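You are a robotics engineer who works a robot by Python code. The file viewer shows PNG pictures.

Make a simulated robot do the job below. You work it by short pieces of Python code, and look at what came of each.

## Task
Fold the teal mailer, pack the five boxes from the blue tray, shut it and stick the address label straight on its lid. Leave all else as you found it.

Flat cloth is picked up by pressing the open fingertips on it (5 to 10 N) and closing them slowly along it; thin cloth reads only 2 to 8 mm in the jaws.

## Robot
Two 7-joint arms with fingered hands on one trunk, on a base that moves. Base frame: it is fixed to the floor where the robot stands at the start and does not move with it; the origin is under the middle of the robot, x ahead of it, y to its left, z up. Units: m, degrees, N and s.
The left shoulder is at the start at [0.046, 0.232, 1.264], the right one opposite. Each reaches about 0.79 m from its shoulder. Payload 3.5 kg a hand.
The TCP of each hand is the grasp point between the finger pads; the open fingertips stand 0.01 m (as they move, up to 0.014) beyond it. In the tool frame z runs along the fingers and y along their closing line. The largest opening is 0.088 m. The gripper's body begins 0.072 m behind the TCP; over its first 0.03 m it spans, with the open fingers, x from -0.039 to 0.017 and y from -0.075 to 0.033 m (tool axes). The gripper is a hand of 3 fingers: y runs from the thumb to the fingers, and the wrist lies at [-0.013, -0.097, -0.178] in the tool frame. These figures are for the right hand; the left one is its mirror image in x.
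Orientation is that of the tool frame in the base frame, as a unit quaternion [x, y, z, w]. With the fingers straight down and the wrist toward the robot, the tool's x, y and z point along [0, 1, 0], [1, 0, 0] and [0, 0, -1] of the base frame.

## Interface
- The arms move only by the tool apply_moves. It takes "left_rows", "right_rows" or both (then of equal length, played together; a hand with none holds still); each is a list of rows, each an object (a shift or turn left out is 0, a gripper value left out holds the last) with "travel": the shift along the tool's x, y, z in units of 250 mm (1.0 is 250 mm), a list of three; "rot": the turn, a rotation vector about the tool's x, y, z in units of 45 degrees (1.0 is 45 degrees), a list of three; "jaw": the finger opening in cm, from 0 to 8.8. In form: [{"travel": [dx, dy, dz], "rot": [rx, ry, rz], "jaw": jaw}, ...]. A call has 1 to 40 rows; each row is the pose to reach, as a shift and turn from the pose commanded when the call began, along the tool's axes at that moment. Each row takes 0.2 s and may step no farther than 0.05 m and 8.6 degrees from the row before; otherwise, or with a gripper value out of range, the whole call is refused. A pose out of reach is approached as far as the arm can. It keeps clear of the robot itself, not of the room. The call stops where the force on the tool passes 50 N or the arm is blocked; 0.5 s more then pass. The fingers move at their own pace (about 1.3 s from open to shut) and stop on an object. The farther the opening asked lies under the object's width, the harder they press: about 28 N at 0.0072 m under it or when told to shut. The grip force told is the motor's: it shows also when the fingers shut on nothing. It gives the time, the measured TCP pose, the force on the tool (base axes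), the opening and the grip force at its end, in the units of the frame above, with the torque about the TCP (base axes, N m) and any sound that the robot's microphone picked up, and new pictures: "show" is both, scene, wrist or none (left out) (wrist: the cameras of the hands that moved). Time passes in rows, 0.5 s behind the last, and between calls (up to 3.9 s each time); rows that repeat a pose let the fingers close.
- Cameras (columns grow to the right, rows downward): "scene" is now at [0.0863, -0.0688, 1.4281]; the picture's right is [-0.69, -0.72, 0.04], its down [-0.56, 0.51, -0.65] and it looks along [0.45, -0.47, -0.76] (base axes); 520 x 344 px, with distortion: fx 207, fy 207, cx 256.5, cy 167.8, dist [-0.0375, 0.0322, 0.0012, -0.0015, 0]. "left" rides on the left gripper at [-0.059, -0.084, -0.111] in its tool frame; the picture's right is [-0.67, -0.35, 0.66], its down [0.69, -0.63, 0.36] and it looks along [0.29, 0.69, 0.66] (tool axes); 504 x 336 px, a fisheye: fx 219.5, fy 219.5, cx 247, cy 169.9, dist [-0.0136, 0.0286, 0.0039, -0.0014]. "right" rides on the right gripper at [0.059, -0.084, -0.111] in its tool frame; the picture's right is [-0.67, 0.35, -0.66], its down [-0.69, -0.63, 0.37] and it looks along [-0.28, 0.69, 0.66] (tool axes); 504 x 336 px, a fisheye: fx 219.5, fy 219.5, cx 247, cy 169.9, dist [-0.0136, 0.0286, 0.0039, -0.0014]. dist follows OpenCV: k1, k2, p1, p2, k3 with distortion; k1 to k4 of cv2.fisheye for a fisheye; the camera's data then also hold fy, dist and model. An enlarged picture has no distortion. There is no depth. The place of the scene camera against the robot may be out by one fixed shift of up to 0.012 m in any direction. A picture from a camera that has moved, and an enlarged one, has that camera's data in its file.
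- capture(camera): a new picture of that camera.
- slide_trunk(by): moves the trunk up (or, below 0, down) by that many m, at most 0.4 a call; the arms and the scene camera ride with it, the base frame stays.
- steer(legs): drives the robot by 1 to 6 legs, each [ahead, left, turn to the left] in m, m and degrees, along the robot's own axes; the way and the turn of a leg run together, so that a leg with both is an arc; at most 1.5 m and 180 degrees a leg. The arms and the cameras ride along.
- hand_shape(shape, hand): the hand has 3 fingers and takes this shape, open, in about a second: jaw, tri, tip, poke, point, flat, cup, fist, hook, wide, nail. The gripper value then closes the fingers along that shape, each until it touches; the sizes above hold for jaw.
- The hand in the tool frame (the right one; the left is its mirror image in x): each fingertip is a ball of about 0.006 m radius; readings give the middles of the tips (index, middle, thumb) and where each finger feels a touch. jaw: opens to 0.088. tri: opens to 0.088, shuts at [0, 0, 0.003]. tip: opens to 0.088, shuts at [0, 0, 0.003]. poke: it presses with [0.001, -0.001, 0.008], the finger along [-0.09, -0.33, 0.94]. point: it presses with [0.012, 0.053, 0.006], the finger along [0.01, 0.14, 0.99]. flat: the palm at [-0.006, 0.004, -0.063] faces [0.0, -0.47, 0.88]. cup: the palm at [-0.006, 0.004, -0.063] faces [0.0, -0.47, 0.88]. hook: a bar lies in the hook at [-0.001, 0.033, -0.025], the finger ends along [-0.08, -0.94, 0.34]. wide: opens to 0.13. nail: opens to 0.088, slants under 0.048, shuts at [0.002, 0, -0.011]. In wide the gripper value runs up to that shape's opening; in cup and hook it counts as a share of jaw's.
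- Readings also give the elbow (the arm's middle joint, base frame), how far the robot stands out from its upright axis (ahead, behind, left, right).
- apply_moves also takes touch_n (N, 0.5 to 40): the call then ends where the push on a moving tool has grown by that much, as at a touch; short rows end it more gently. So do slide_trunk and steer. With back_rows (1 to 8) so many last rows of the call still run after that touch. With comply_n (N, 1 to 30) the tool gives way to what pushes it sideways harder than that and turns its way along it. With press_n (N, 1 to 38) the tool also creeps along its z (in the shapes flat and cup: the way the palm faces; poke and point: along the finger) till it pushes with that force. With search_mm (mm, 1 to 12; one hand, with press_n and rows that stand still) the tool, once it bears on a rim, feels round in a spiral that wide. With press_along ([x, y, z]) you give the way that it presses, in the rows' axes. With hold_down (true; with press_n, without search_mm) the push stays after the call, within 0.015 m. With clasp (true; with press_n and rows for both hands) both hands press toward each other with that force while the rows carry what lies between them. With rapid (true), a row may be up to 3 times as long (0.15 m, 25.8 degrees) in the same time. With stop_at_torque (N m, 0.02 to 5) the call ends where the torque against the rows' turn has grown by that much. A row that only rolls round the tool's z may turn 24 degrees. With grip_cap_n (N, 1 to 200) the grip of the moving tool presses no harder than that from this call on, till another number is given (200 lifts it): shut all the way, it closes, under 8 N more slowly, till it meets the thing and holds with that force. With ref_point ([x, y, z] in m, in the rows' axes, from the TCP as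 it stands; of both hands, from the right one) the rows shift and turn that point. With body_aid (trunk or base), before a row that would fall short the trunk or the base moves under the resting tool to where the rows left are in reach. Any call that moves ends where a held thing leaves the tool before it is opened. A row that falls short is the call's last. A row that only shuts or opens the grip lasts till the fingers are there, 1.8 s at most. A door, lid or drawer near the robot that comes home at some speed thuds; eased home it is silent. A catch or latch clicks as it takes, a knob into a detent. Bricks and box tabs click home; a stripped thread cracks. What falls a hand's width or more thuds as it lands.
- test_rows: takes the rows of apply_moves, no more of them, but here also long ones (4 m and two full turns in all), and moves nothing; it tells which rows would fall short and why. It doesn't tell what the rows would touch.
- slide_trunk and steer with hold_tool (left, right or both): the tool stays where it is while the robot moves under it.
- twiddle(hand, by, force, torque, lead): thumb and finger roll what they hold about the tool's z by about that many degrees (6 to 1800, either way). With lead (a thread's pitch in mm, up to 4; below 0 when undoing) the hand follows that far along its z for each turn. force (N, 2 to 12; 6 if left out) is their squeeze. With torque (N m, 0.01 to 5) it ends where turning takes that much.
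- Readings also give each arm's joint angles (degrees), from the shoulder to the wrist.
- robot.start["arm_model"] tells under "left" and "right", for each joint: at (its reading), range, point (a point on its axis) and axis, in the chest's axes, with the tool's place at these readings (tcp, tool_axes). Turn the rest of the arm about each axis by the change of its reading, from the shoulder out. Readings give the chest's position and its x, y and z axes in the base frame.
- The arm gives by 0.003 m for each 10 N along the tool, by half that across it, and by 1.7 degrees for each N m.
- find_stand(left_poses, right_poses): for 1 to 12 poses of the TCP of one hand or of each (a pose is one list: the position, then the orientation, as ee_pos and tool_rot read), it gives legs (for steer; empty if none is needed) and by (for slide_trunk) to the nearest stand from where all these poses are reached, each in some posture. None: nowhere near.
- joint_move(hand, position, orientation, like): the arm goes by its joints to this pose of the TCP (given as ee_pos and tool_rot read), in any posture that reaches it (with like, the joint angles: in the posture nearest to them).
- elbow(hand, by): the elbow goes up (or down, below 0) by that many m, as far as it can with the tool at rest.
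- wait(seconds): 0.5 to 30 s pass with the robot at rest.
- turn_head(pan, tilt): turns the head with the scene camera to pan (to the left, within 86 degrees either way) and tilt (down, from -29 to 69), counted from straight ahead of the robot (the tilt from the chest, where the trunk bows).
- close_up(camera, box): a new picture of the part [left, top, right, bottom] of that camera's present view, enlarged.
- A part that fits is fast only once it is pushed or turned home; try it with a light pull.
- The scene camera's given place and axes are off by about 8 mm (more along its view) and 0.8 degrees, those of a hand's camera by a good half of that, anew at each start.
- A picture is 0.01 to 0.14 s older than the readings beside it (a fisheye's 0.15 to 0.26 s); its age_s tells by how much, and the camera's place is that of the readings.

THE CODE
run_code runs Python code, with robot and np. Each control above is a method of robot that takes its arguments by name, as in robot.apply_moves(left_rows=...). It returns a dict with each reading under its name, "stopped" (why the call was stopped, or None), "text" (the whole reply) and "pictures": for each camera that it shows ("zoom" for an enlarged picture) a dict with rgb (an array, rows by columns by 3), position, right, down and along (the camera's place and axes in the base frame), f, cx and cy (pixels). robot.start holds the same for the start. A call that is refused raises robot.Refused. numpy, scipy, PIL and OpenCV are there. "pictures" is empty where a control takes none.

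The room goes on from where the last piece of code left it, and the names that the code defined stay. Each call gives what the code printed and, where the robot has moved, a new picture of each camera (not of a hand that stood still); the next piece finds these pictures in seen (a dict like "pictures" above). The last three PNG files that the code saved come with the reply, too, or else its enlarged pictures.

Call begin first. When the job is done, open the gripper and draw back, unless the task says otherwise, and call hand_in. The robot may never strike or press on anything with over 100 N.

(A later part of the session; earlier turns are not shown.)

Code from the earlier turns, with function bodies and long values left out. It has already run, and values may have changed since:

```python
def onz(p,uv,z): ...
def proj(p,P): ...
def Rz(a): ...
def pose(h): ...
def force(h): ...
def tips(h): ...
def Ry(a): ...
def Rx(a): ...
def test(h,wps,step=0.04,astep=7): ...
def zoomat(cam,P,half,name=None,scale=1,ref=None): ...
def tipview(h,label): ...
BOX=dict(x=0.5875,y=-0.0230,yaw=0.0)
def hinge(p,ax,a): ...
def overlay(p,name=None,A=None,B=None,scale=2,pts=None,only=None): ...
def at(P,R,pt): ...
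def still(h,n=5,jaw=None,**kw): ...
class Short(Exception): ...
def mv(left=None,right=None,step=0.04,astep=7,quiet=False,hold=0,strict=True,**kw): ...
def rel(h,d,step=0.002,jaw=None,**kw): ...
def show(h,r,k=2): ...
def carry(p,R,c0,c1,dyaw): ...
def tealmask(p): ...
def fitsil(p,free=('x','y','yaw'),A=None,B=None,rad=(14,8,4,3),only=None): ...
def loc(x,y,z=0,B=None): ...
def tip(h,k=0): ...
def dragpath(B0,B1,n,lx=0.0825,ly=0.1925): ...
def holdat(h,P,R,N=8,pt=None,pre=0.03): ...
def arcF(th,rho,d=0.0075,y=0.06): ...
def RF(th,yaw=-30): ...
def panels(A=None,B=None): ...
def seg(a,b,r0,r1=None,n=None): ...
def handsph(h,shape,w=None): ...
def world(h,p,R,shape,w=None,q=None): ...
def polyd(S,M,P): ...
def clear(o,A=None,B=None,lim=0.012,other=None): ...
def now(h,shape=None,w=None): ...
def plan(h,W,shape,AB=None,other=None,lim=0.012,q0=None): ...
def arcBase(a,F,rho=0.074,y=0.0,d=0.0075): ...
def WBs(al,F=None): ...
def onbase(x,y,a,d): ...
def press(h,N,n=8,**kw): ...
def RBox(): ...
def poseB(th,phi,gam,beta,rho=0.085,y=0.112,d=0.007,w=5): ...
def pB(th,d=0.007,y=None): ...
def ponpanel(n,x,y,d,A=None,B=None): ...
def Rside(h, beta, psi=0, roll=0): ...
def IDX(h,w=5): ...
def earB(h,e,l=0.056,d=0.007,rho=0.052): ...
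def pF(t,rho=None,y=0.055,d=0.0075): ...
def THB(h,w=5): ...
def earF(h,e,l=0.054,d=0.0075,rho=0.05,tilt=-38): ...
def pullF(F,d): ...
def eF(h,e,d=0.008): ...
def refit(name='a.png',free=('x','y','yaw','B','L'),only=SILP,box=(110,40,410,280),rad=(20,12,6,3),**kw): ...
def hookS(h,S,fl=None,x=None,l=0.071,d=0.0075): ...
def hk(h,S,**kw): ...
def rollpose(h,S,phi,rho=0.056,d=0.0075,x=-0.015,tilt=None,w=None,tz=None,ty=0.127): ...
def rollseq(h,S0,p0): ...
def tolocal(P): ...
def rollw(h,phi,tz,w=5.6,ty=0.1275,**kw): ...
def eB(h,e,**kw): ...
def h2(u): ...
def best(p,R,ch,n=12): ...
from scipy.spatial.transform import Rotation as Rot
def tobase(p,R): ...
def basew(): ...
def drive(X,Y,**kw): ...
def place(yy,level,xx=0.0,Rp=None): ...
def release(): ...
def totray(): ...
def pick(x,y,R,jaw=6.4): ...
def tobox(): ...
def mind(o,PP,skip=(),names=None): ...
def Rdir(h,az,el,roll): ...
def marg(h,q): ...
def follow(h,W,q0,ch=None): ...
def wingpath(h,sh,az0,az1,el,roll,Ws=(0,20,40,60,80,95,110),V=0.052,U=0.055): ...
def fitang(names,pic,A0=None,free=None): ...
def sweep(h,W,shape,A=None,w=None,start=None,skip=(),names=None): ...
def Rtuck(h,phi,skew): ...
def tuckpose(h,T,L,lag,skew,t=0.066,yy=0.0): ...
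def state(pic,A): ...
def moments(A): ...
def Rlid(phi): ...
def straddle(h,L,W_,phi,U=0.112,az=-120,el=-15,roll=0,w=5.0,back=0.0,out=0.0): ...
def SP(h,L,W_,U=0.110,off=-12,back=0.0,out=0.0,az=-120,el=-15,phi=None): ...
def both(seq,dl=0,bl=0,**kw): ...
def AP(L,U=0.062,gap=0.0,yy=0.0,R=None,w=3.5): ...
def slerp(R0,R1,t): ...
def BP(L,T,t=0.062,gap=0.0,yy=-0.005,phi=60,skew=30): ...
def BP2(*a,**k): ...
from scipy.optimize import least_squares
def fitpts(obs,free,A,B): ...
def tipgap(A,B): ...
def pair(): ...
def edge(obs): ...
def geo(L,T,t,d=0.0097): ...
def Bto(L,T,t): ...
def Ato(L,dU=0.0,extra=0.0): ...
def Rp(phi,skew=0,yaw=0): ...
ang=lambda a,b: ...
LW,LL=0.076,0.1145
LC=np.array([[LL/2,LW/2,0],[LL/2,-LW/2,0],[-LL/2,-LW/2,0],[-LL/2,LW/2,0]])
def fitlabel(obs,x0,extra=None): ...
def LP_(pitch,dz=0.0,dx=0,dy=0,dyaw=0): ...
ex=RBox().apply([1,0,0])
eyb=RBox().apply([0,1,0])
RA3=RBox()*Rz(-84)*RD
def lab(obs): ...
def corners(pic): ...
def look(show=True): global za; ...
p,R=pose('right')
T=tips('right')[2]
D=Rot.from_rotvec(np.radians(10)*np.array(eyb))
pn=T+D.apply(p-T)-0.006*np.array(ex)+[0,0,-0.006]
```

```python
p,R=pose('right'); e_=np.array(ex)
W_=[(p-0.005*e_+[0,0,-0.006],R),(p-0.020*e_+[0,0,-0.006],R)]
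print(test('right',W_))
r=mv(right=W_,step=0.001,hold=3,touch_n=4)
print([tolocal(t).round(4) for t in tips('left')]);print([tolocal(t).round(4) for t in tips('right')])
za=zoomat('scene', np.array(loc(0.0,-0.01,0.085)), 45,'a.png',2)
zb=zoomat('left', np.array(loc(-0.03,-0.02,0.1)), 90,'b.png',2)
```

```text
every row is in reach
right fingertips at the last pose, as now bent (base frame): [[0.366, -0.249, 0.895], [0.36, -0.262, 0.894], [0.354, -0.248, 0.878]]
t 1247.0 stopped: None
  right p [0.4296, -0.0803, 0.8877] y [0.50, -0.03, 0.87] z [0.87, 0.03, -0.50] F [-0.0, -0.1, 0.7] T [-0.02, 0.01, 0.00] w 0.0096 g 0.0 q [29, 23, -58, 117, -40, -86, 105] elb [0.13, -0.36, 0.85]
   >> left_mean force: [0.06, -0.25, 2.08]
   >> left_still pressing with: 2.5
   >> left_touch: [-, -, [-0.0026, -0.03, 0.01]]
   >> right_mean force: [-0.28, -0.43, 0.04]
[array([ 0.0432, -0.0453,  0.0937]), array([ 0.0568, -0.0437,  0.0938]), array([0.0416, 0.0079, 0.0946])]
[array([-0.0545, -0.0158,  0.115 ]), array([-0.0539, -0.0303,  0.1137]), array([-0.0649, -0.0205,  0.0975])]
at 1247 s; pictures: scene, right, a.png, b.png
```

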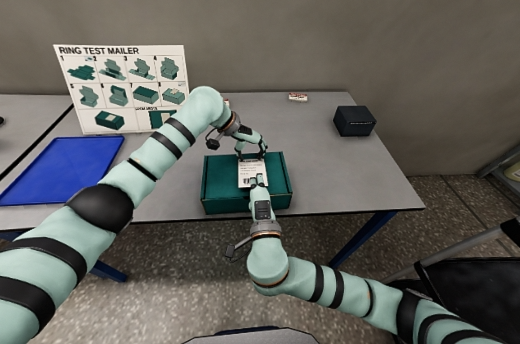

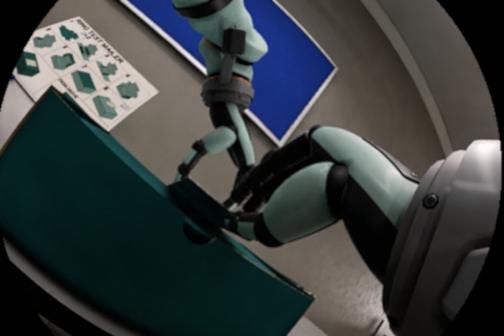

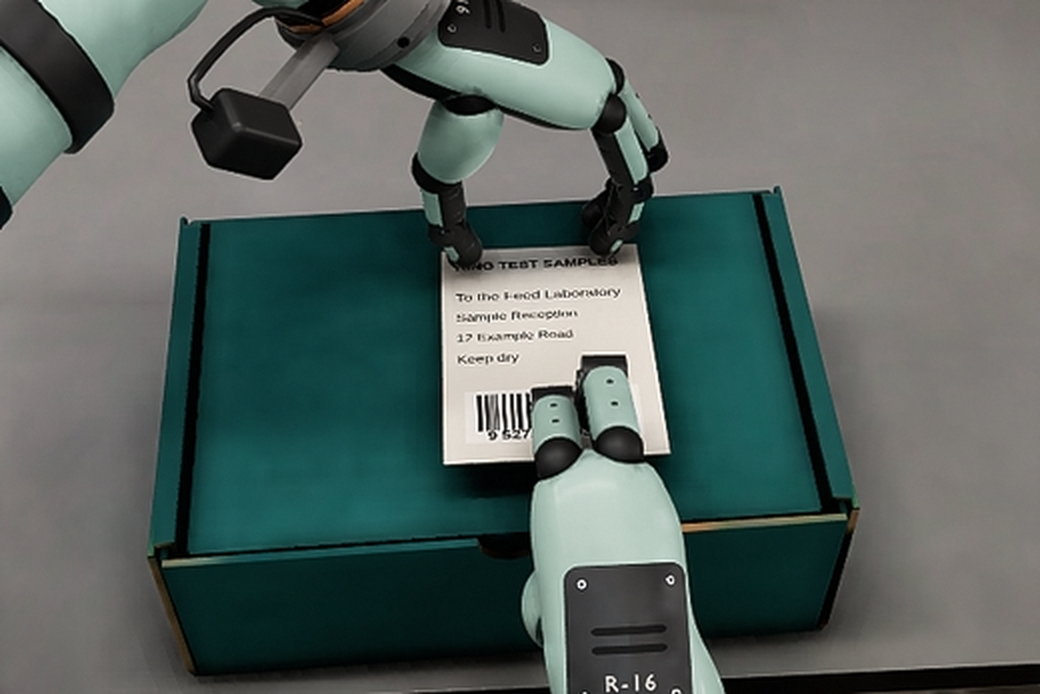

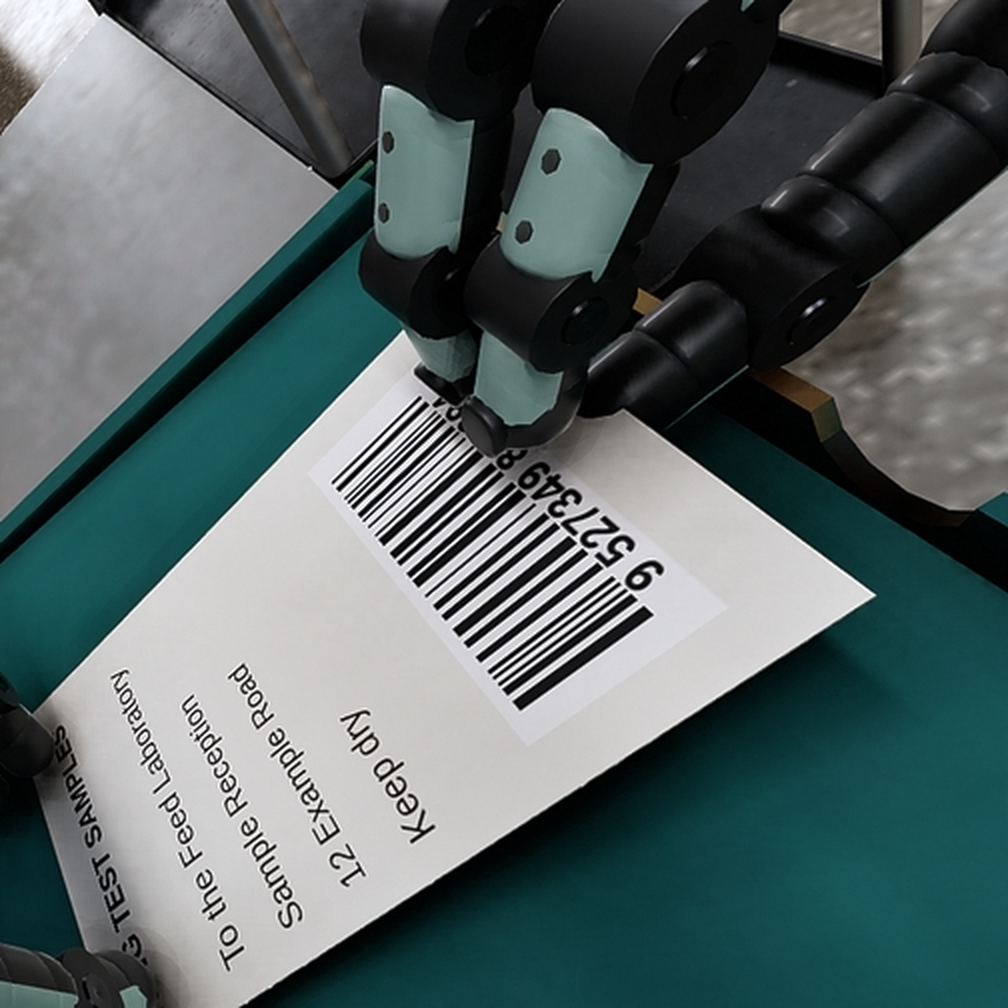

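```python
c,Rl=lab([(za,0,(442,252),1),(za,1,(637,243),1),(za,2,(670,453),1),(za,3,(443,464),1),(zb,3,(876,596),0.4)])
for nm,uv,z in [('lidBL',(210,223),.8665),('lidBR',(753,194),.8665),('lidFR',(820,513),.8605),('lidFL',(188,554),.8605),('FL',(442,252),.8662),('FR',(637,243),.8662)]:
    print(nm,tolocal(onz(za,h2(uv),z)[0]))
zr=zoomat('right', tips('right')[2], 60,'c.png',2)
```

```text
fit [-0.0075 -0.0182  0.097 ] [-1.917   8.753  -1.6037] [-0.1  0.3  0.2 -0.3 -1.3  0.2 -1.6  1.2 -1.5 -1.3]
0 [0.0501 0.0179 0.0872]
1 [ 0.0479 -0.058   0.0893]
2 [-0.0652 -0.0542  0.1068]
3 [-0.063   0.0217  0.1047]
lidBL [0.0734 0.108  0.0865]
lidBR [ 0.0737 -0.1081  0.0865]
lidFR [-0.0758 -0.1076  0.0805]
lidFL [-0.075   0.1076  0.0805]
FL [0.0514 0.0178 0.0862]
FR [ 0.0505 -0.0583  0.0862]
at 1247 s; pictures: c.png
```

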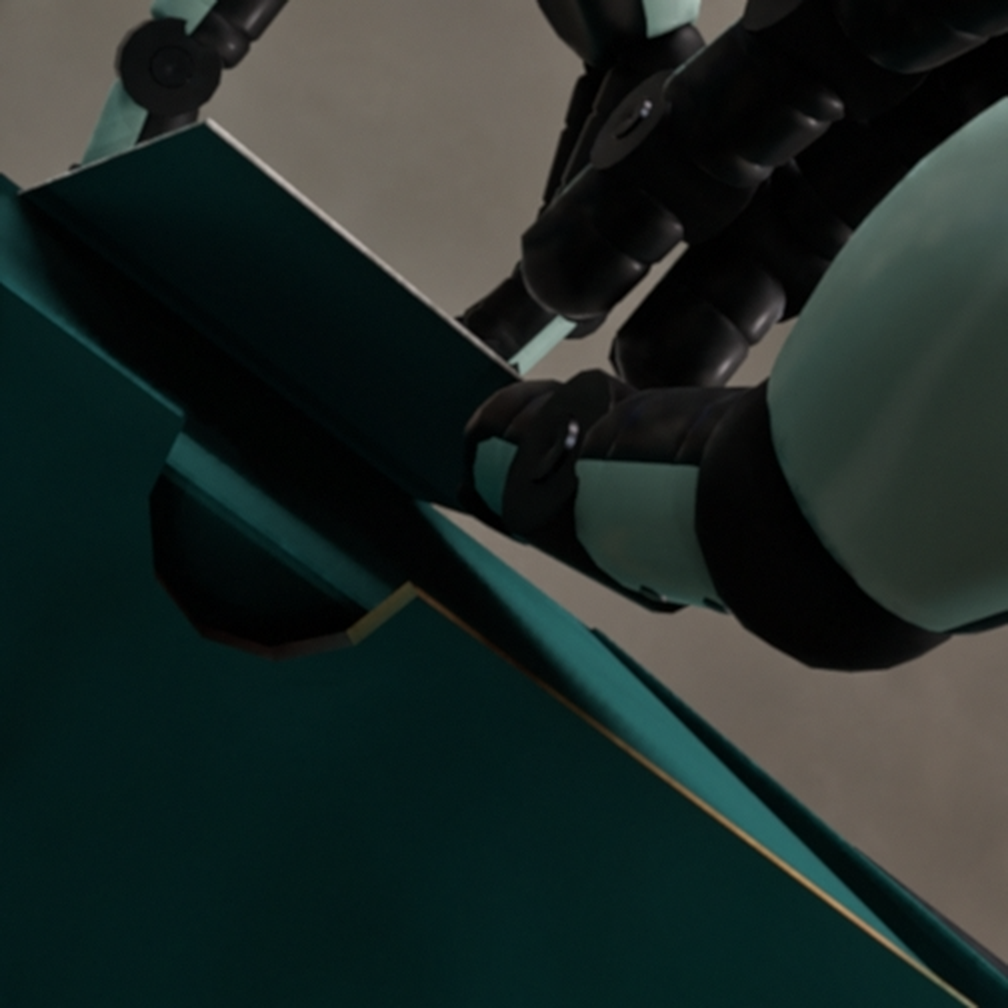

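```python
p,R=pose('left')
mv(left=[(p+[0,0,0.005],R)],step=0.003,hold=1)
p,R=pose('right')
mv(right=[(p+0.0075*e_-0.001*np.array(eyb),R)],step=0.001,hold=1)
print([tolocal(t).round(4) for t in tips('left')]);print([tolocal(t).round(4) for t in tips('right')])
za=zoomat('scene', np.array(loc(0.0,-0.01,0.085)), 45,'a.png',2)
zb=zoomat('left', np.array(loc(-0.0,-0.02,0.09)), 110,'b.png',2)
```

```text
t 1247.8 stopped: None
  left p [0.5358, -0.0741, 0.8812] y [0.14, -0.99, 0.00] z [0.00, -0.00, -1.00] F [-0.2, 0.7, -0.6] T [0.01, -0.04, -0.01] w 0.0401 g 0.1 q [73, 14, -32, 58, 97, -92, -15] elb [0.30, 0.19, 1.01]
t 1249.6 stopped: None
  right p [0.4362, -0.0807, 0.8881] y [0.50, -0.03, 0.87] z [0.87, 0.03, -0.50] F [-0.5, 0.2, 0.1] T [0.01, -0.03, 0.01] w 0.0104 g 0.1 q [29, 23, -58, 116, -39, -85, 105] elb [0.14, -0.36, 0.85]
[array([ 0.043 , -0.0445,  0.0979]), array([ 0.0565, -0.0429,  0.098 ]), array([0.0424, 0.0088, 0.0993])]
[array([-0.0478, -0.0164,  0.1154]), array([-0.0472, -0.0302,  0.1148]), array([-0.0588, -0.0204,  0.0977])]
at 1250 s; pictures: scene, right, left, a.png, b.png
```

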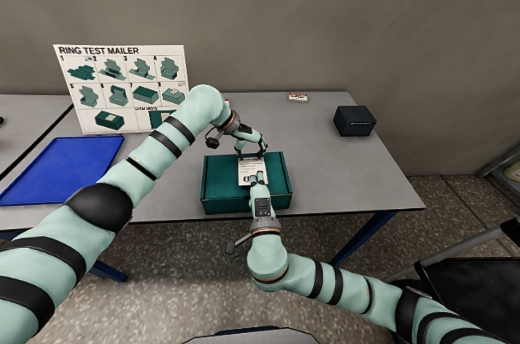

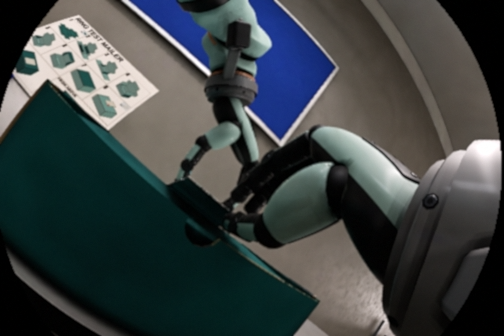

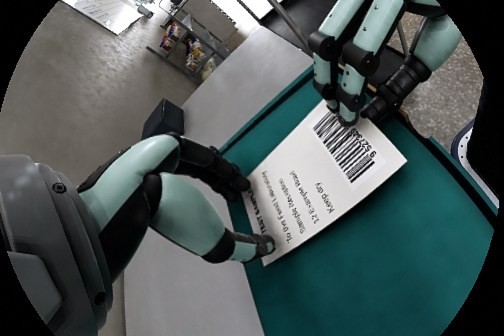

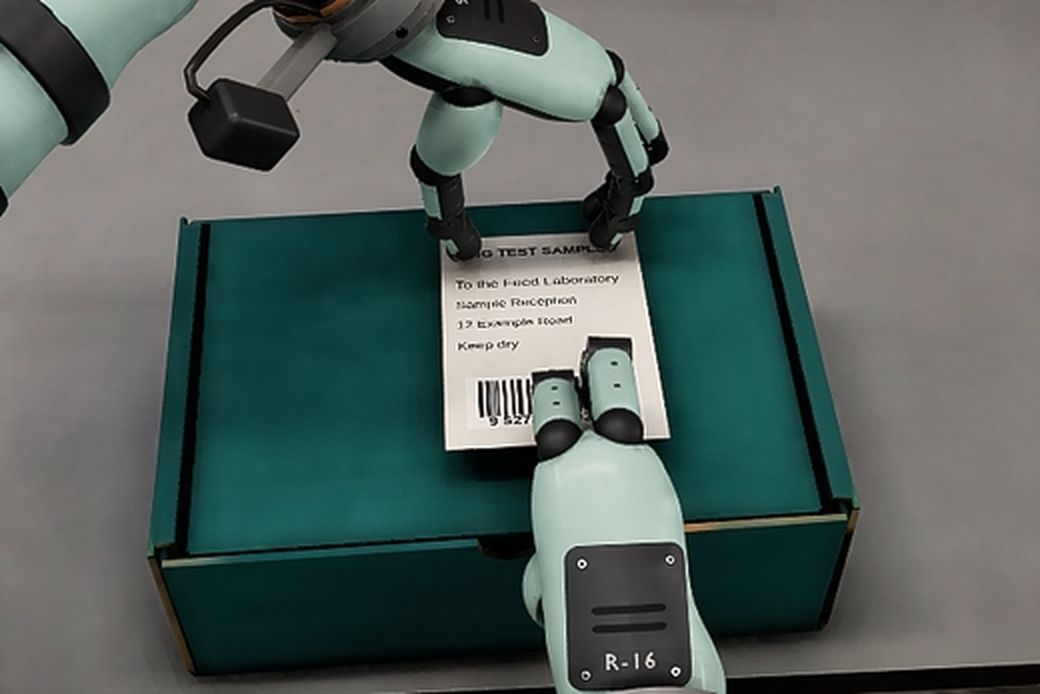

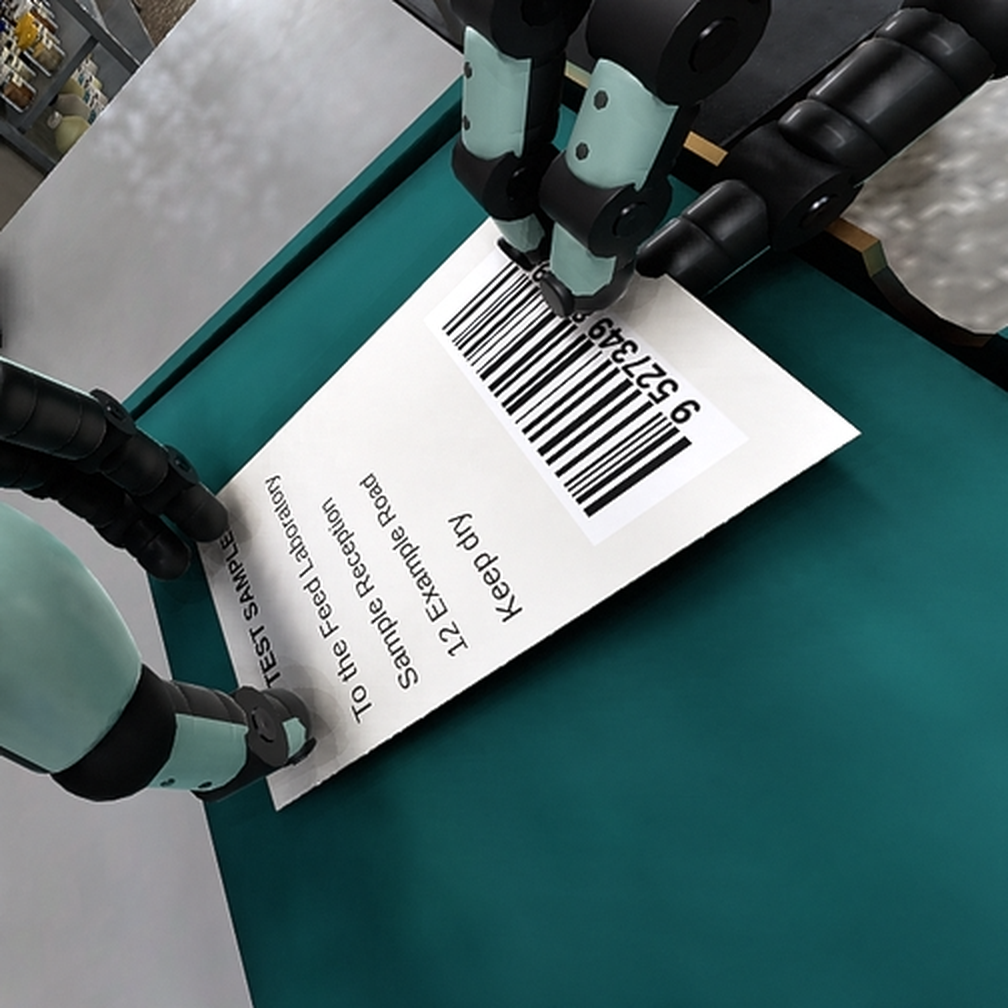

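```python
def labfit2(FLuv,FRuv,NRuv,NLuv):
    # far edge on lid, no roll
    def res(x):
        Rl_=Rz(BOX['yaw']+x[2])*Ry(x[3]); E=loc(x[0],x[1],0); E[2]=0.8662
        cc=E-Rl_.apply([LL/2,0,0]); out=[]
        for k,uv in enumerate([FLuv,FRuv,NRuv,NLuv]):
            if uv is not None: out+=list(proj(za,cc+Rl_.apply(LC[k]))[0]-h2(uv))
        return out
    s=least_squares(res,[0.056,-0.019,0,8],x_scale=[1e-3,1e-3,1,1]); print('far x,y, yaw, pitch',s.x.round(4),s.fun.round(1)); return s.x
labfit2((442,252),(637,243),(670,453),(443,464))
labfit2((442,240),(635,231),(669,438),(445,450))
labfit2((440,244),(635,233),(678,384),(448,399))
```

```text
far x,y, yaw, pitch [ 0.0511 -0.0201 -1.298   8.8317] [-0.1 -0.4 -0.2  0.4 -0.   0.1  0.3 -0.2]
far x,y, yaw, pitch [ 0.0576 -0.0202 -0.9953  8.5143] [-0.2 -0.3 -0.   0.2  0.2  0.2  0.  -0.2]
far x,y, yaw, pitch [ 0.056  -0.0198  0.274  20.4973] [ 0.4  0.1 -0.4 -0.   0.   0.  -0.  -0. ]
at 1250 s; pictures: none, as the robot has not moved
```

```python
p,R=pose('right')
mv(right=[(p+0.001*e_-0.002*np.array(eyb),R)],step=0.0005,hold=1)
print([tolocal(t).round(4) for t in tips('right')])
za=zoomat('scene', np.array(loc(0.0,-0.01,0.085)), 45,'a.png',2)
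```

```text
t 1250.9 stopped: None
  right p [0.4375, -0.0822, 0.8878] y [0.50, -0.03, 0.86] z [0.87, 0.03, -0.50] F [-0.0, -0.2, 0.2] T [-0.00, -0.01, -0.01] w 0.0104 g 0.0 q [29, 24, -57, 116, -39, -85, 105] elb [0.13, -0.36, 0.85]
[array([-0.0466, -0.018 ,  0.1151]), array([-0.046 , -0.0318,  0.1145]), array([-0.0576, -0.022 ,  0.0974])]
at 1251 s; pictures: scene, a.png
```

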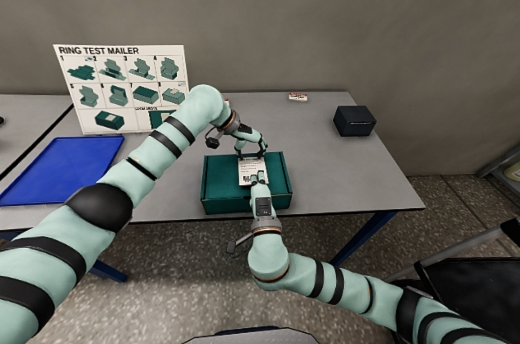

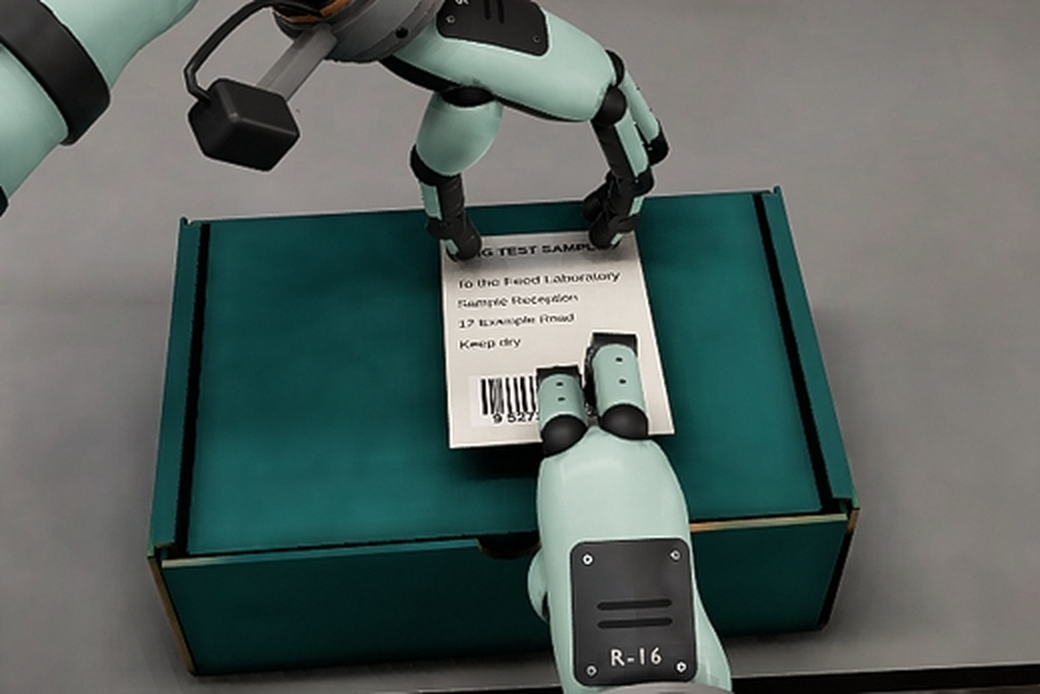

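```python
x=labfit2((442,238),(635,227),(674,433),(449,448))
p,R=pose('left')
mv(left=[(p+[0.001,-0.001,-0.002],Rx(1.2)*R)],step=0.001,hold=1)
press('left',4,n=10)
print([tolocal(t).round(4) for t in tips('left')])
za=zoomat('scene', np.array(loc(0.0,-0.01,0.085)), 45,'a.png',2)
```

```text
far x,y, yaw, pitch [ 0.0591 -0.0204 -0.1965  8.4221] [-0.1 -0.2 -0.2  0.3 -0.2  0.3  0.5 -0.4]
t 1251.8 stopped: None
  left p [0.5379, -0.0757, 0.8796] y [0.14, -0.99, -0.02] z [-0.00, 0.02, -1.00] F [-0.6, -0.2, 0.5] T [-0.02, 0.01, -0.01] w 0.0404 g 0.1 q [74, 14, -33, 57, 96, -92, -15] elb [0.30, 0.18, 1.01]
t 1254.0 stopped: None
  left p [0.5366, -0.0751, 0.8795] y [0.14, -0.99, -0.02] z [-0.00, 0.02, -1.00] F [1.3, 0.6, 3.7] T [-0.07, -0.01, 0.05] w 0.0401 g 0.1 q [74, 14, -32, 57, 96, -92, -15] elb [0.30, 0.18, 1.01]
   >> left_mean force: [0.59, 0.01, 3.83]
   >> left_still pressing with: 4
   >> left_touch: [[-0.0078, 0.0278, 0.0102], -, -]
   >> right_mean force: [-0.22, 0.01, -0.43]
   >> right_touch: [-, -, [-0.0009, -0.0068, 0.0012]]
[array([ 0.0438, -0.0452,  0.0957]), array([ 0.0573, -0.0436,  0.0958]), array([0.0431, 0.0081, 0.0981])]
at 1254 s; pictures: scene, a.png
```

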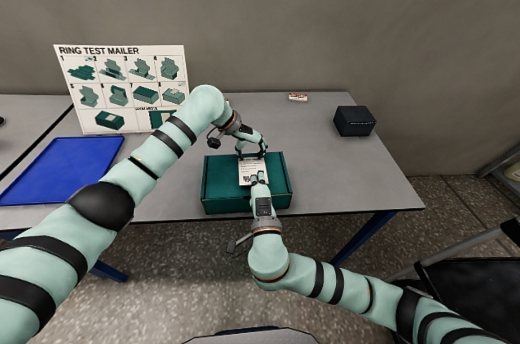

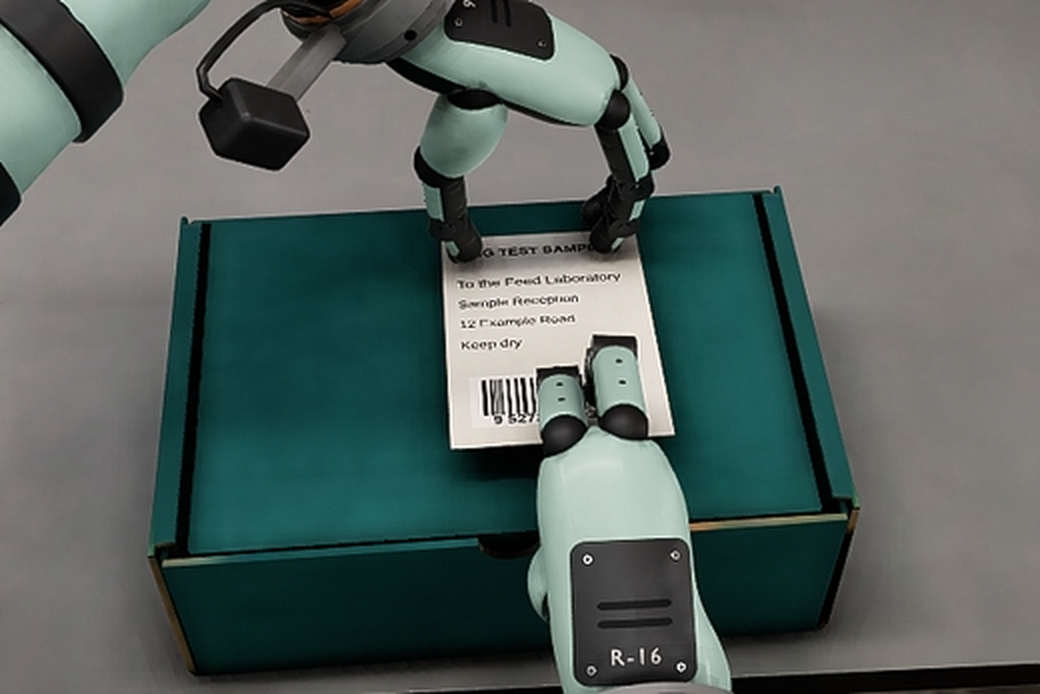

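```python
p,R=pose('left')
mv(left=[(p,Rx(-0.6)*R)],step=0.001,hold=1)
press('left',4,n=8)
p,R=pose('right')
mv(right=[(p-0.016*e_+[0,0,0.002],R)],step=0.008,hold=4)
print([tolocal(t).round(4) for t in tips('left')]);print([tolocal(t).round(4) for t in tips('right')])
za=zoomat('scene', np.array(loc(0.0,-0.01,0.085)), 45,'a.png',2)
zb=zoomat('left', np.array(loc(-0.0,-0.02,0.09)), 110,'b.png',2)
```

```text
t 1254.9 stopped: None
  left p [0.5369, -0.0755, 0.8792] y [0.14, -0.99, -0.01] z [-0.01, 0.00, -1.00] F [-0.9, 1.2, 3.9] T [-0.08, -0.00, 0.00] w 0.0401 g 0.0 q [74, 14, -32, 57, 97, -92, -16] elb [0.30, 0.18, 1.01]
   >> left_touch: [[-0.0082, 0.0277, 0.0109], -, -]
   >> right_touch: [-, -, [0.0014, -0.0062, 0.0011]]
t 1256.7 stopped: None
  left p [0.5376, -0.0750, 0.8777] y [0.14, -0.99, -0.01] z [-0.01, 0.00, -1.00] F [-0.0, 0.1, 4.3] T [-0.09, 0.03, 0.00] w 0.0401 g 0.0 q [74, 14, -32, 57, 97, -92, -16] elb [0.30, 0.18, 1.01]
   >> left_mean force: [0.39, 0.82, 3.62]
   >> left_still pressing with: 4
   >> left_touch: [[-0.0074, 0.0269, 0.01], -, -]
   >> right_mean force: [-0.01, -0.23, -0.66]
   >> right_touch: [-, -, [0.0007, -0.0068, 0.0014]]
t 1258.2 stopped: None
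  right p [0.4207, -0.0839, 0.8898] y [0.50, -0.03, 0.86] z [0.87, 0.02, -0.50] F [-0.3, 0.2, 0.0] T [0.00, -0.03, 0.00] w 0.0085 g 0.0 q [28, 24, -58, 118, -40, -86, 104] elb [0.13, -0.37, 0.85]
   >> left_mean force: [-0.4, -0.09, 1.98]
   >> left_still pressing with: 4
   >> left_touch: [[-0.0075, 0.0275, 0.0106], [0.0081, 0.0238, 0.0098], -]
   >> right_mean force: [-0.08, 0.11, 0.3]
[array([ 0.0437, -0.0464,  0.092 ]), array([ 0.0581, -0.0437,  0.0925]), array([0.0429, 0.0069, 0.0938])]
[array([-0.0634, -0.0192,  0.1171]), array([-0.0615, -0.0341,  0.1169]), array([-0.0725, -0.0236,  0.099 ])]
at 1258 s; pictures: scene, right, left, a.png, b.png
```

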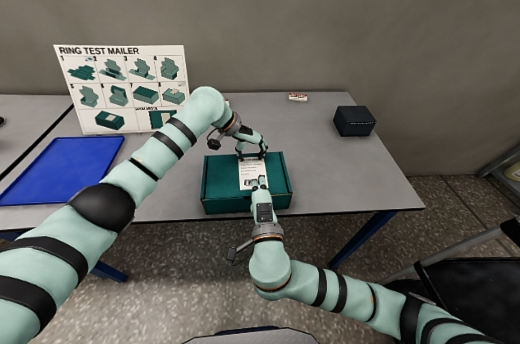

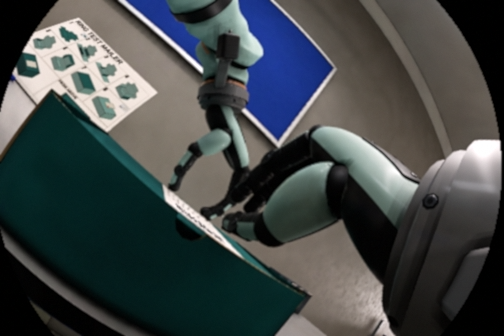

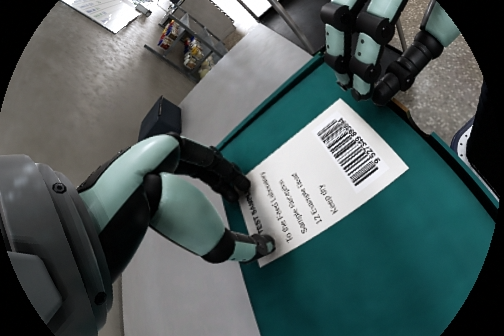

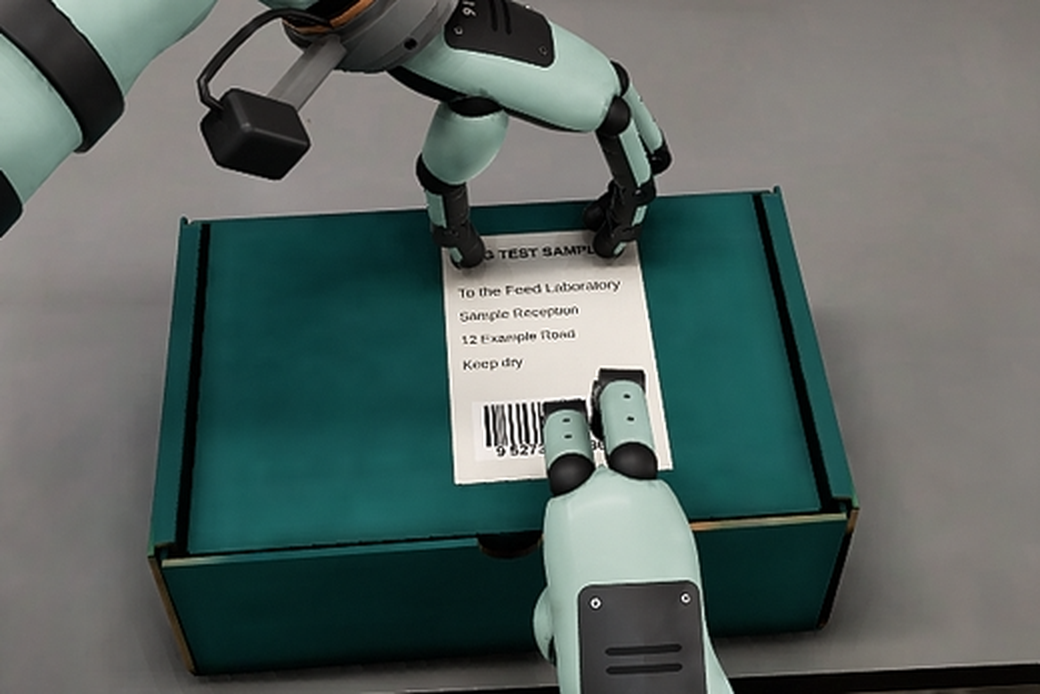

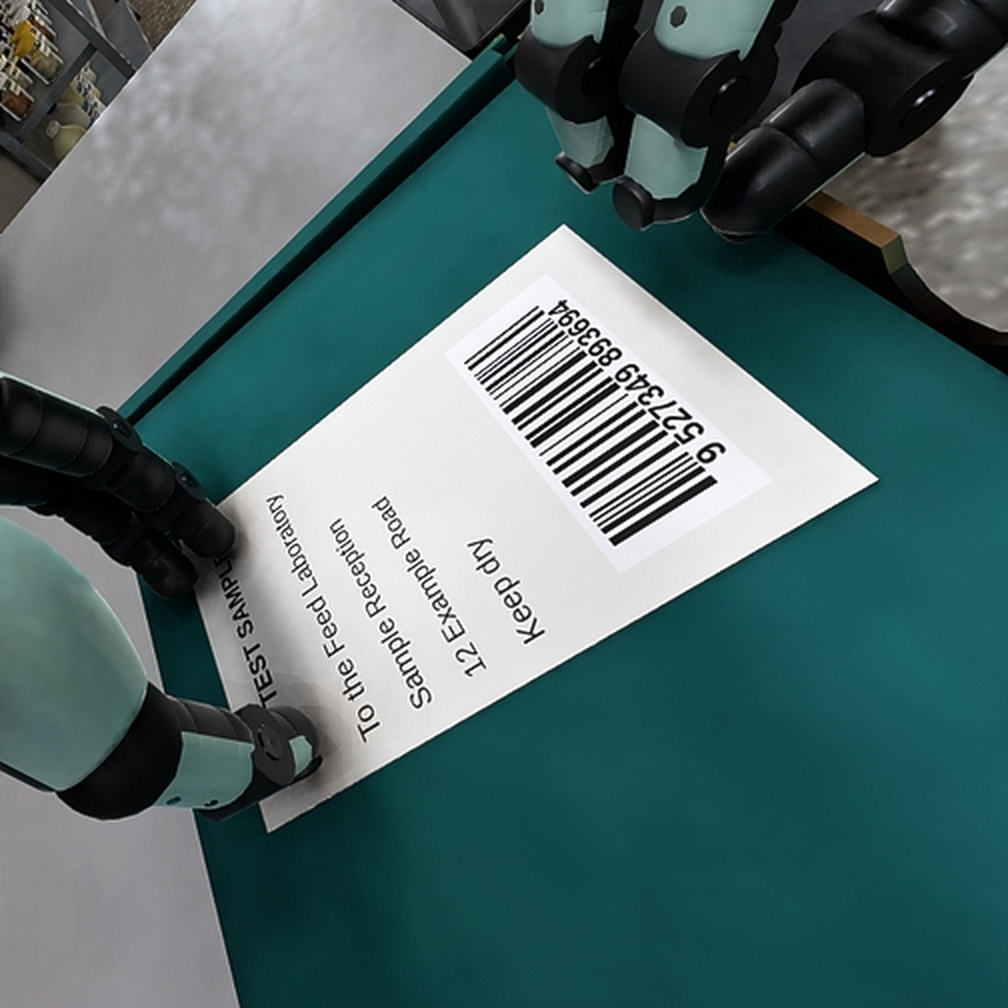

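```python
x=labfit2((442,239),(636,228),(673,468),(455,484))
p,R=pose('right')
W_=[(p+[-0.015,-0.005,0.02],R),(p+[-0.02,-0.10,0.07],R)]
print(test('right',W_))
mv(right=W_,step=0.02)
za=zoomat('scene', np.array(loc(0.0,-0.01,0.085)), 45,'a.png',2)
```

```text
far x,y, yaw, pitch [ 0.0585 -0.0206  0.1477 -1.05  ] [ 0.2 -0.  -0.4  0.1  0.   0.3  0.2 -0.3]
every row is in reach
right fingertips at the last pose, as now bent (base frame): [[0.299, -0.332, 0.968], [0.293, -0.346, 0.967], [0.287, -0.331, 0.949]]
t 1260.4 stopped: None
  right p [0.4018, -0.1826, 0.9606] y [0.50, -0.03, 0.87] z [0.87, 0.03, -0.50] F [0.1, -0.4, -0.1] T [0.04, -0.05, 0.00] w 0.0085 g 0.0 q [22, 42, -47, 141, -27, -86, 98] elb [0.10, -0.46, 0.89]
   >> left_still pressing with: 4
   >> left_touch: [-, [0.0077, 0.0248, 0.0099], -]
at 1260 s; pictures: scene, right, a.png
```

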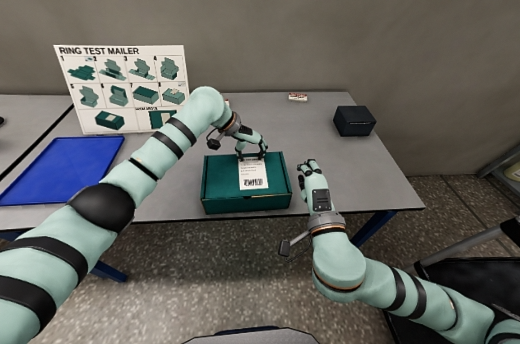

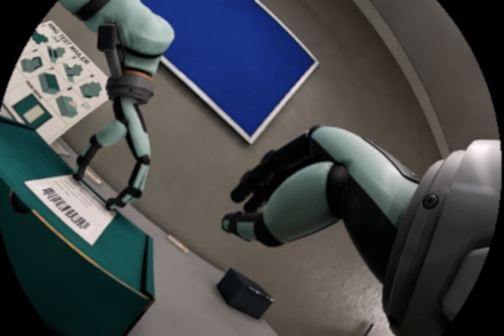

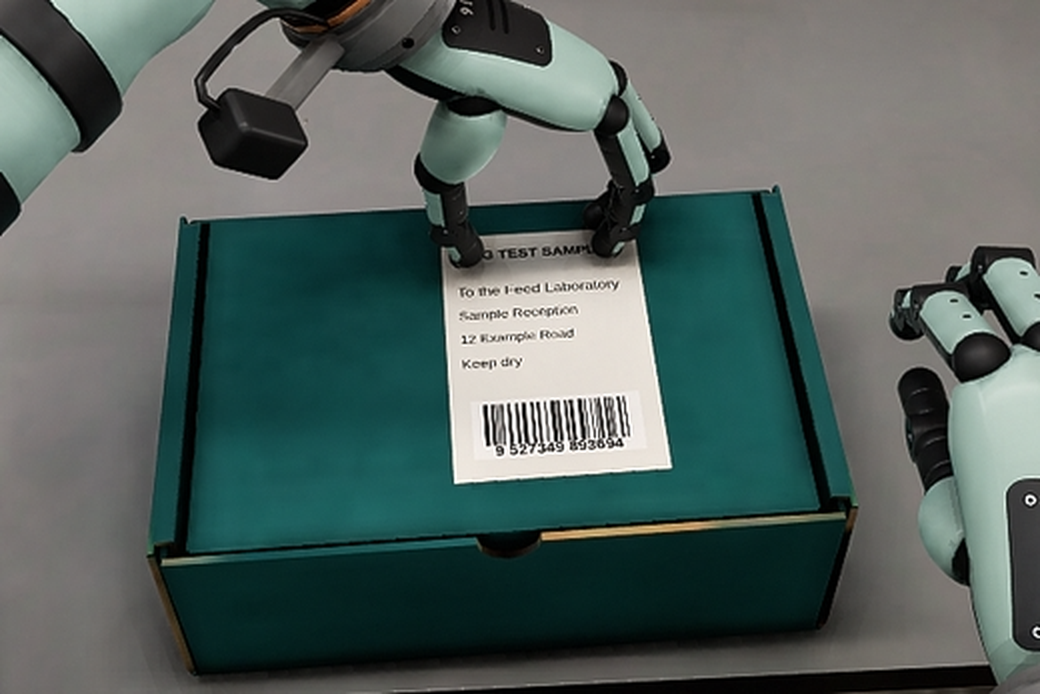

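```python
press('left',8,n=8)
RL_=pose('left')[1]
def dab(x,y,N=8,jaw=4.0,n=8,R_=None):
    R_=R_ or RL_
    p,R=pose('left')
    zs=0.8665-(0.074-x)*0.04+0.0105
    P=loc(x,y,0); P[2]=zs+0.007
    W_=[(np.r_[p[:2],max(p[2],zs)+0.012],R),(P+[0,0,0.005],R_,jaw),(P,R_,jaw)]
    t=test('left',W_)
    if 'every row' not in t: print(t); return False
    mv(left=W_,step=0.02,hold=1,quiet=True)
    r=mv(left=[(P-[0,0,0.014],R_)],step=0.002,touch_n=3,quiet=True)
    z0=pose('left')[0][2]
    if not r['stopped']: print('no touch',z0); return False
    press('left',N,n=n)
    print('touch z',round(z0,4),'pressed z',pose('left')[0][2].round(4),[tolocal(t).round(3) for t in tips('left')])
    return True
dab(0.0,-0.0205)
za=zoomat('scene', np.array(loc(0.0,-0.01,0.085)), 45,'a.png',2)
```

```text
t 1262.2 stopped: None
  left p [0.5366, -0.0766, 0.8755] y [0.14, -0.99, 0.00] z [0.00, 0.00, -1.00] F [0.8, 0.6, 8.5] T [-0.16, -0.10, 0.04] w 0.0401 g 0.1 q [73, 13, -32, 56, 96, -91, -16] elb [0.30, 0.18, 1.01]
   >> left_mean force: [-0.01, 0.61, 7.59]
   >> left_still pressing with: 8
   >> left_touch: [-, [0.0083, 0.0256, 0.0096], -]
   >> right_mean force: [0.01, -0.01, 0.11]
t 1266.7 stopped: None
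  left p [0.4912, -0.0789, 0.8746] y [0.14, -0.99, -0.00] z [-0.00, 0.00, -1.00] F [0.8, 0.2, 8.8] T [-0.17, -0.12, 0.02] w 0.04 g 0.0 q [67, 17, -35, 74, 95, -93, -5] elb [0.29, 0.21, 0.98]
   >> left_mean force: [0.1, -0.1, 7.17]
   >> left_still pressing with: 8
   >> left_touch: [-, [0.0123, 0.0238, 0.0101], -]
   >> right_mean force: [-0.04, -0.13, -0.09]
touch z 0.8741 pressed z 0.8746 [array([-0.002, -0.048,  0.091]), array([ 0.012, -0.045,  0.092]), array([-0.002,  0.006,  0.093])]
at 1267 s; pictures: scene, left, a.png
```

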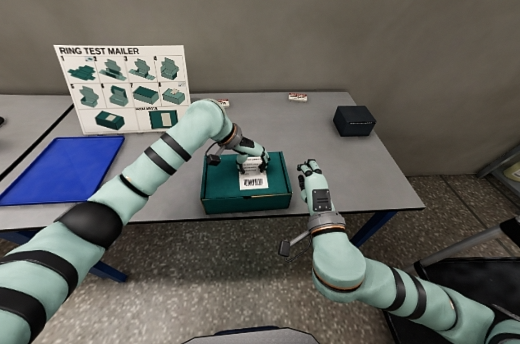

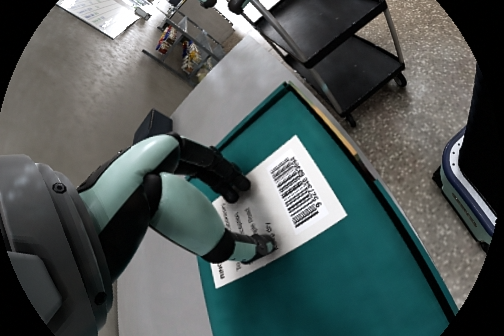

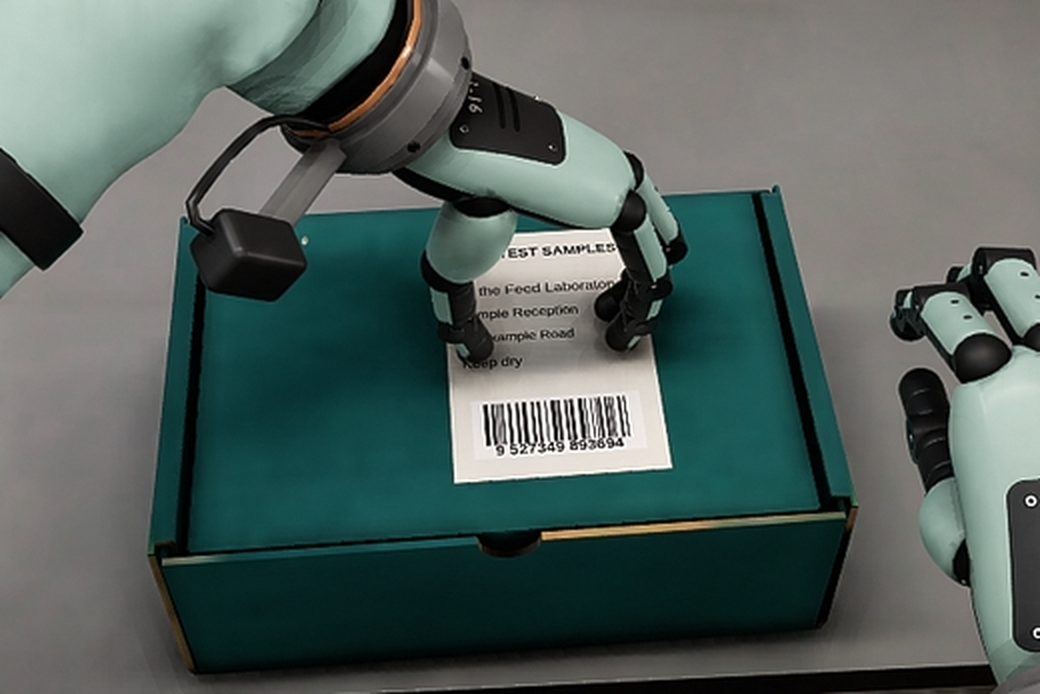

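```python
Rt_=Rot.from_rotvec(np.radians(-2.3)*np.array(eyb))*RA3
import io,contextlib
for (x,dy) in [(0,0),(0.036,0),(0.040,0.022),(0,0.022),(-0.042,0.022),(-0.042,0),(-0.042,-0.022),(0,-0.022),(0.040,-0.022)]:
    buf=io.StringIO()
    with contextlib.redirect_stdout(buf): ok=dab(x-0.003,-0.0205+dy,N=9,jaw=0.5,n=8,R_=Rt_)
    L=buf.getvalue().splitlines(); print((x,dy),[l.strip() for l in L if 'left_mean' in l or 'touch' in l or 'sound' in l.lower() or 'heard' in l or 'click' in l])
    if not ok: print(buf.getvalue()); break
rel('left',[0,0,0.03])
za=zoomat('scene', np.array(loc(0.0,-0.01,0.085)), 45,'a.png',2)
```

```text
(0, 0) ['>> left_mean force: [0.27, 0.95, 8.45]', '>> left_touch: [[-0.0072, 0.0045, 0.0071], [0.0059, 0.0037, 0.0085], [-0.0022, -0.0054, 0.0075]]', 'touch z 0.8747 pressed z 0.8734 [array([-0.007, -0.025,  0.091]), array([ 0.007, -0.024,  0.091]), array([-0.004, -0.016,  0.093])]']
(0.036, 0) ['>> left_mean force: [0.15, 0.62, 8.72]', '>> left_touch: [[-0.0081, 0.0093, 0.0097], -, [-0.0035, -0.0122, 0.0101]]', 'touch z 0.8749 pressed z 0.8745 [array([ 0.029, -0.031,  0.092]), array([ 0.043, -0.028,  0.092]), array([ 0.032, -0.013,  0.092])]']
(0.04, 0.022) ['>> left_mean force: [0.16, 0.51, 8.15]', '>> left_touch: [[-0.008, 0.0077, 0.0104], -, [-0.0025, -0.0115, 0.0102]]', 'touch z 0.8759 pressed z 0.8758 [array([ 0.032, -0.006,  0.093]), array([ 0.047, -0.006,  0.093]), array([0.036, 0.01 , 0.094])]']
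(0, 0.022) ['>> left_mean force: [0.21, -0.2, 7.81]', '>> left_touch: [[-0.0073, 0.0092, 0.01], [0.0059, 0.0069, 0.01], [-0.0023, -0.0118, 0.0101]]', 'touch z 0.8747 pressed z 0.8731 [array([-0.009, -0.007,  0.089]), array([ 0.006, -0.005,  0.09 ]), array([-0.004,  0.011,  0.092])]']
(-0.042, 0.022) ['>> left_mean force: [0.39, 1.19, 8.23]', '>> left_touch: [[-0.0083, 0.0088, 0.0095], -, [-0.0023, -0.0122, 0.0109]]', 'touch z 0.8739 pressed z 0.8735 [array([-0.048, -0.007,  0.09 ]), array([-0.034, -0.004,  0.091]), array([-0.045,  0.011,  0.091])]']
(-0.042, 0) ['>> left_mean force: [0.48, 0.62, 8.52]', '>> left_touch: [[-0.0089, 0.0094, 0.0095], -, [-0.0026, -0.0121, 0.0102]]', 'touch z 0.8712 pressed z 0.8735 [array([-0.049, -0.028,  0.089]), array([-0.035, -0.026,  0.091]), array([-0.047, -0.011,  0.091])]']
(-0.042, -0.022) ['>> left_mean force: [0.31, 0.64, 8.35]', '>> left_touch: [-, -, [-0.0028, -0.0121, 0.0105]]', 'touch z 0.8728 pressed z 0.8722 [array([-0.049, -0.054,  0.089]), array([-0.036, -0.052,  0.09 ]), array([-0.047, -0.035,  0.091])]']
(0, -0.022) ['>> left_mean force: [0.57, 0.95, 8.65]', '>> left_touch: [-, [0.0055, 0.0069, 0.0097], [-0.0025, -0.0117, 0.0104]]', 'touch z 0.8749 pressed z 0.8741 [array([-0.007, -0.051,  0.091]), array([ 0.006, -0.05 ,  0.091]), array([-0.004, -0.034,  0.092])]']
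(0.04, -0.022) ['>> left_mean force: [0.76, 0.98, 8.7]', '>> left_touch: [-, -, [-0.0026, -0.0123, 0.01]]', 'touch z 0.8757 pressed z 0.8755 [array([ 0.033, -0.05 ,  0.092]), array([ 0.047, -0.049,  0.093]), array([ 0.036, -0.033,  0.092])]']
t 1311.1 stopped: None
  left p [0.5288, -0.0989, 0.9013] y [0.13, -0.99, 0.01] z [0.04, -0.00, -1.00] F [0.6, -0.2, -0.3] T [0.01, -0.03, 0.00] w 0.0055 g 0.0 q [76, 14, -36, 62, 96, -89, -12] elb [0.31, 0.18, 1.02]
at 1311 s; pictures: scene, left, a.png
```

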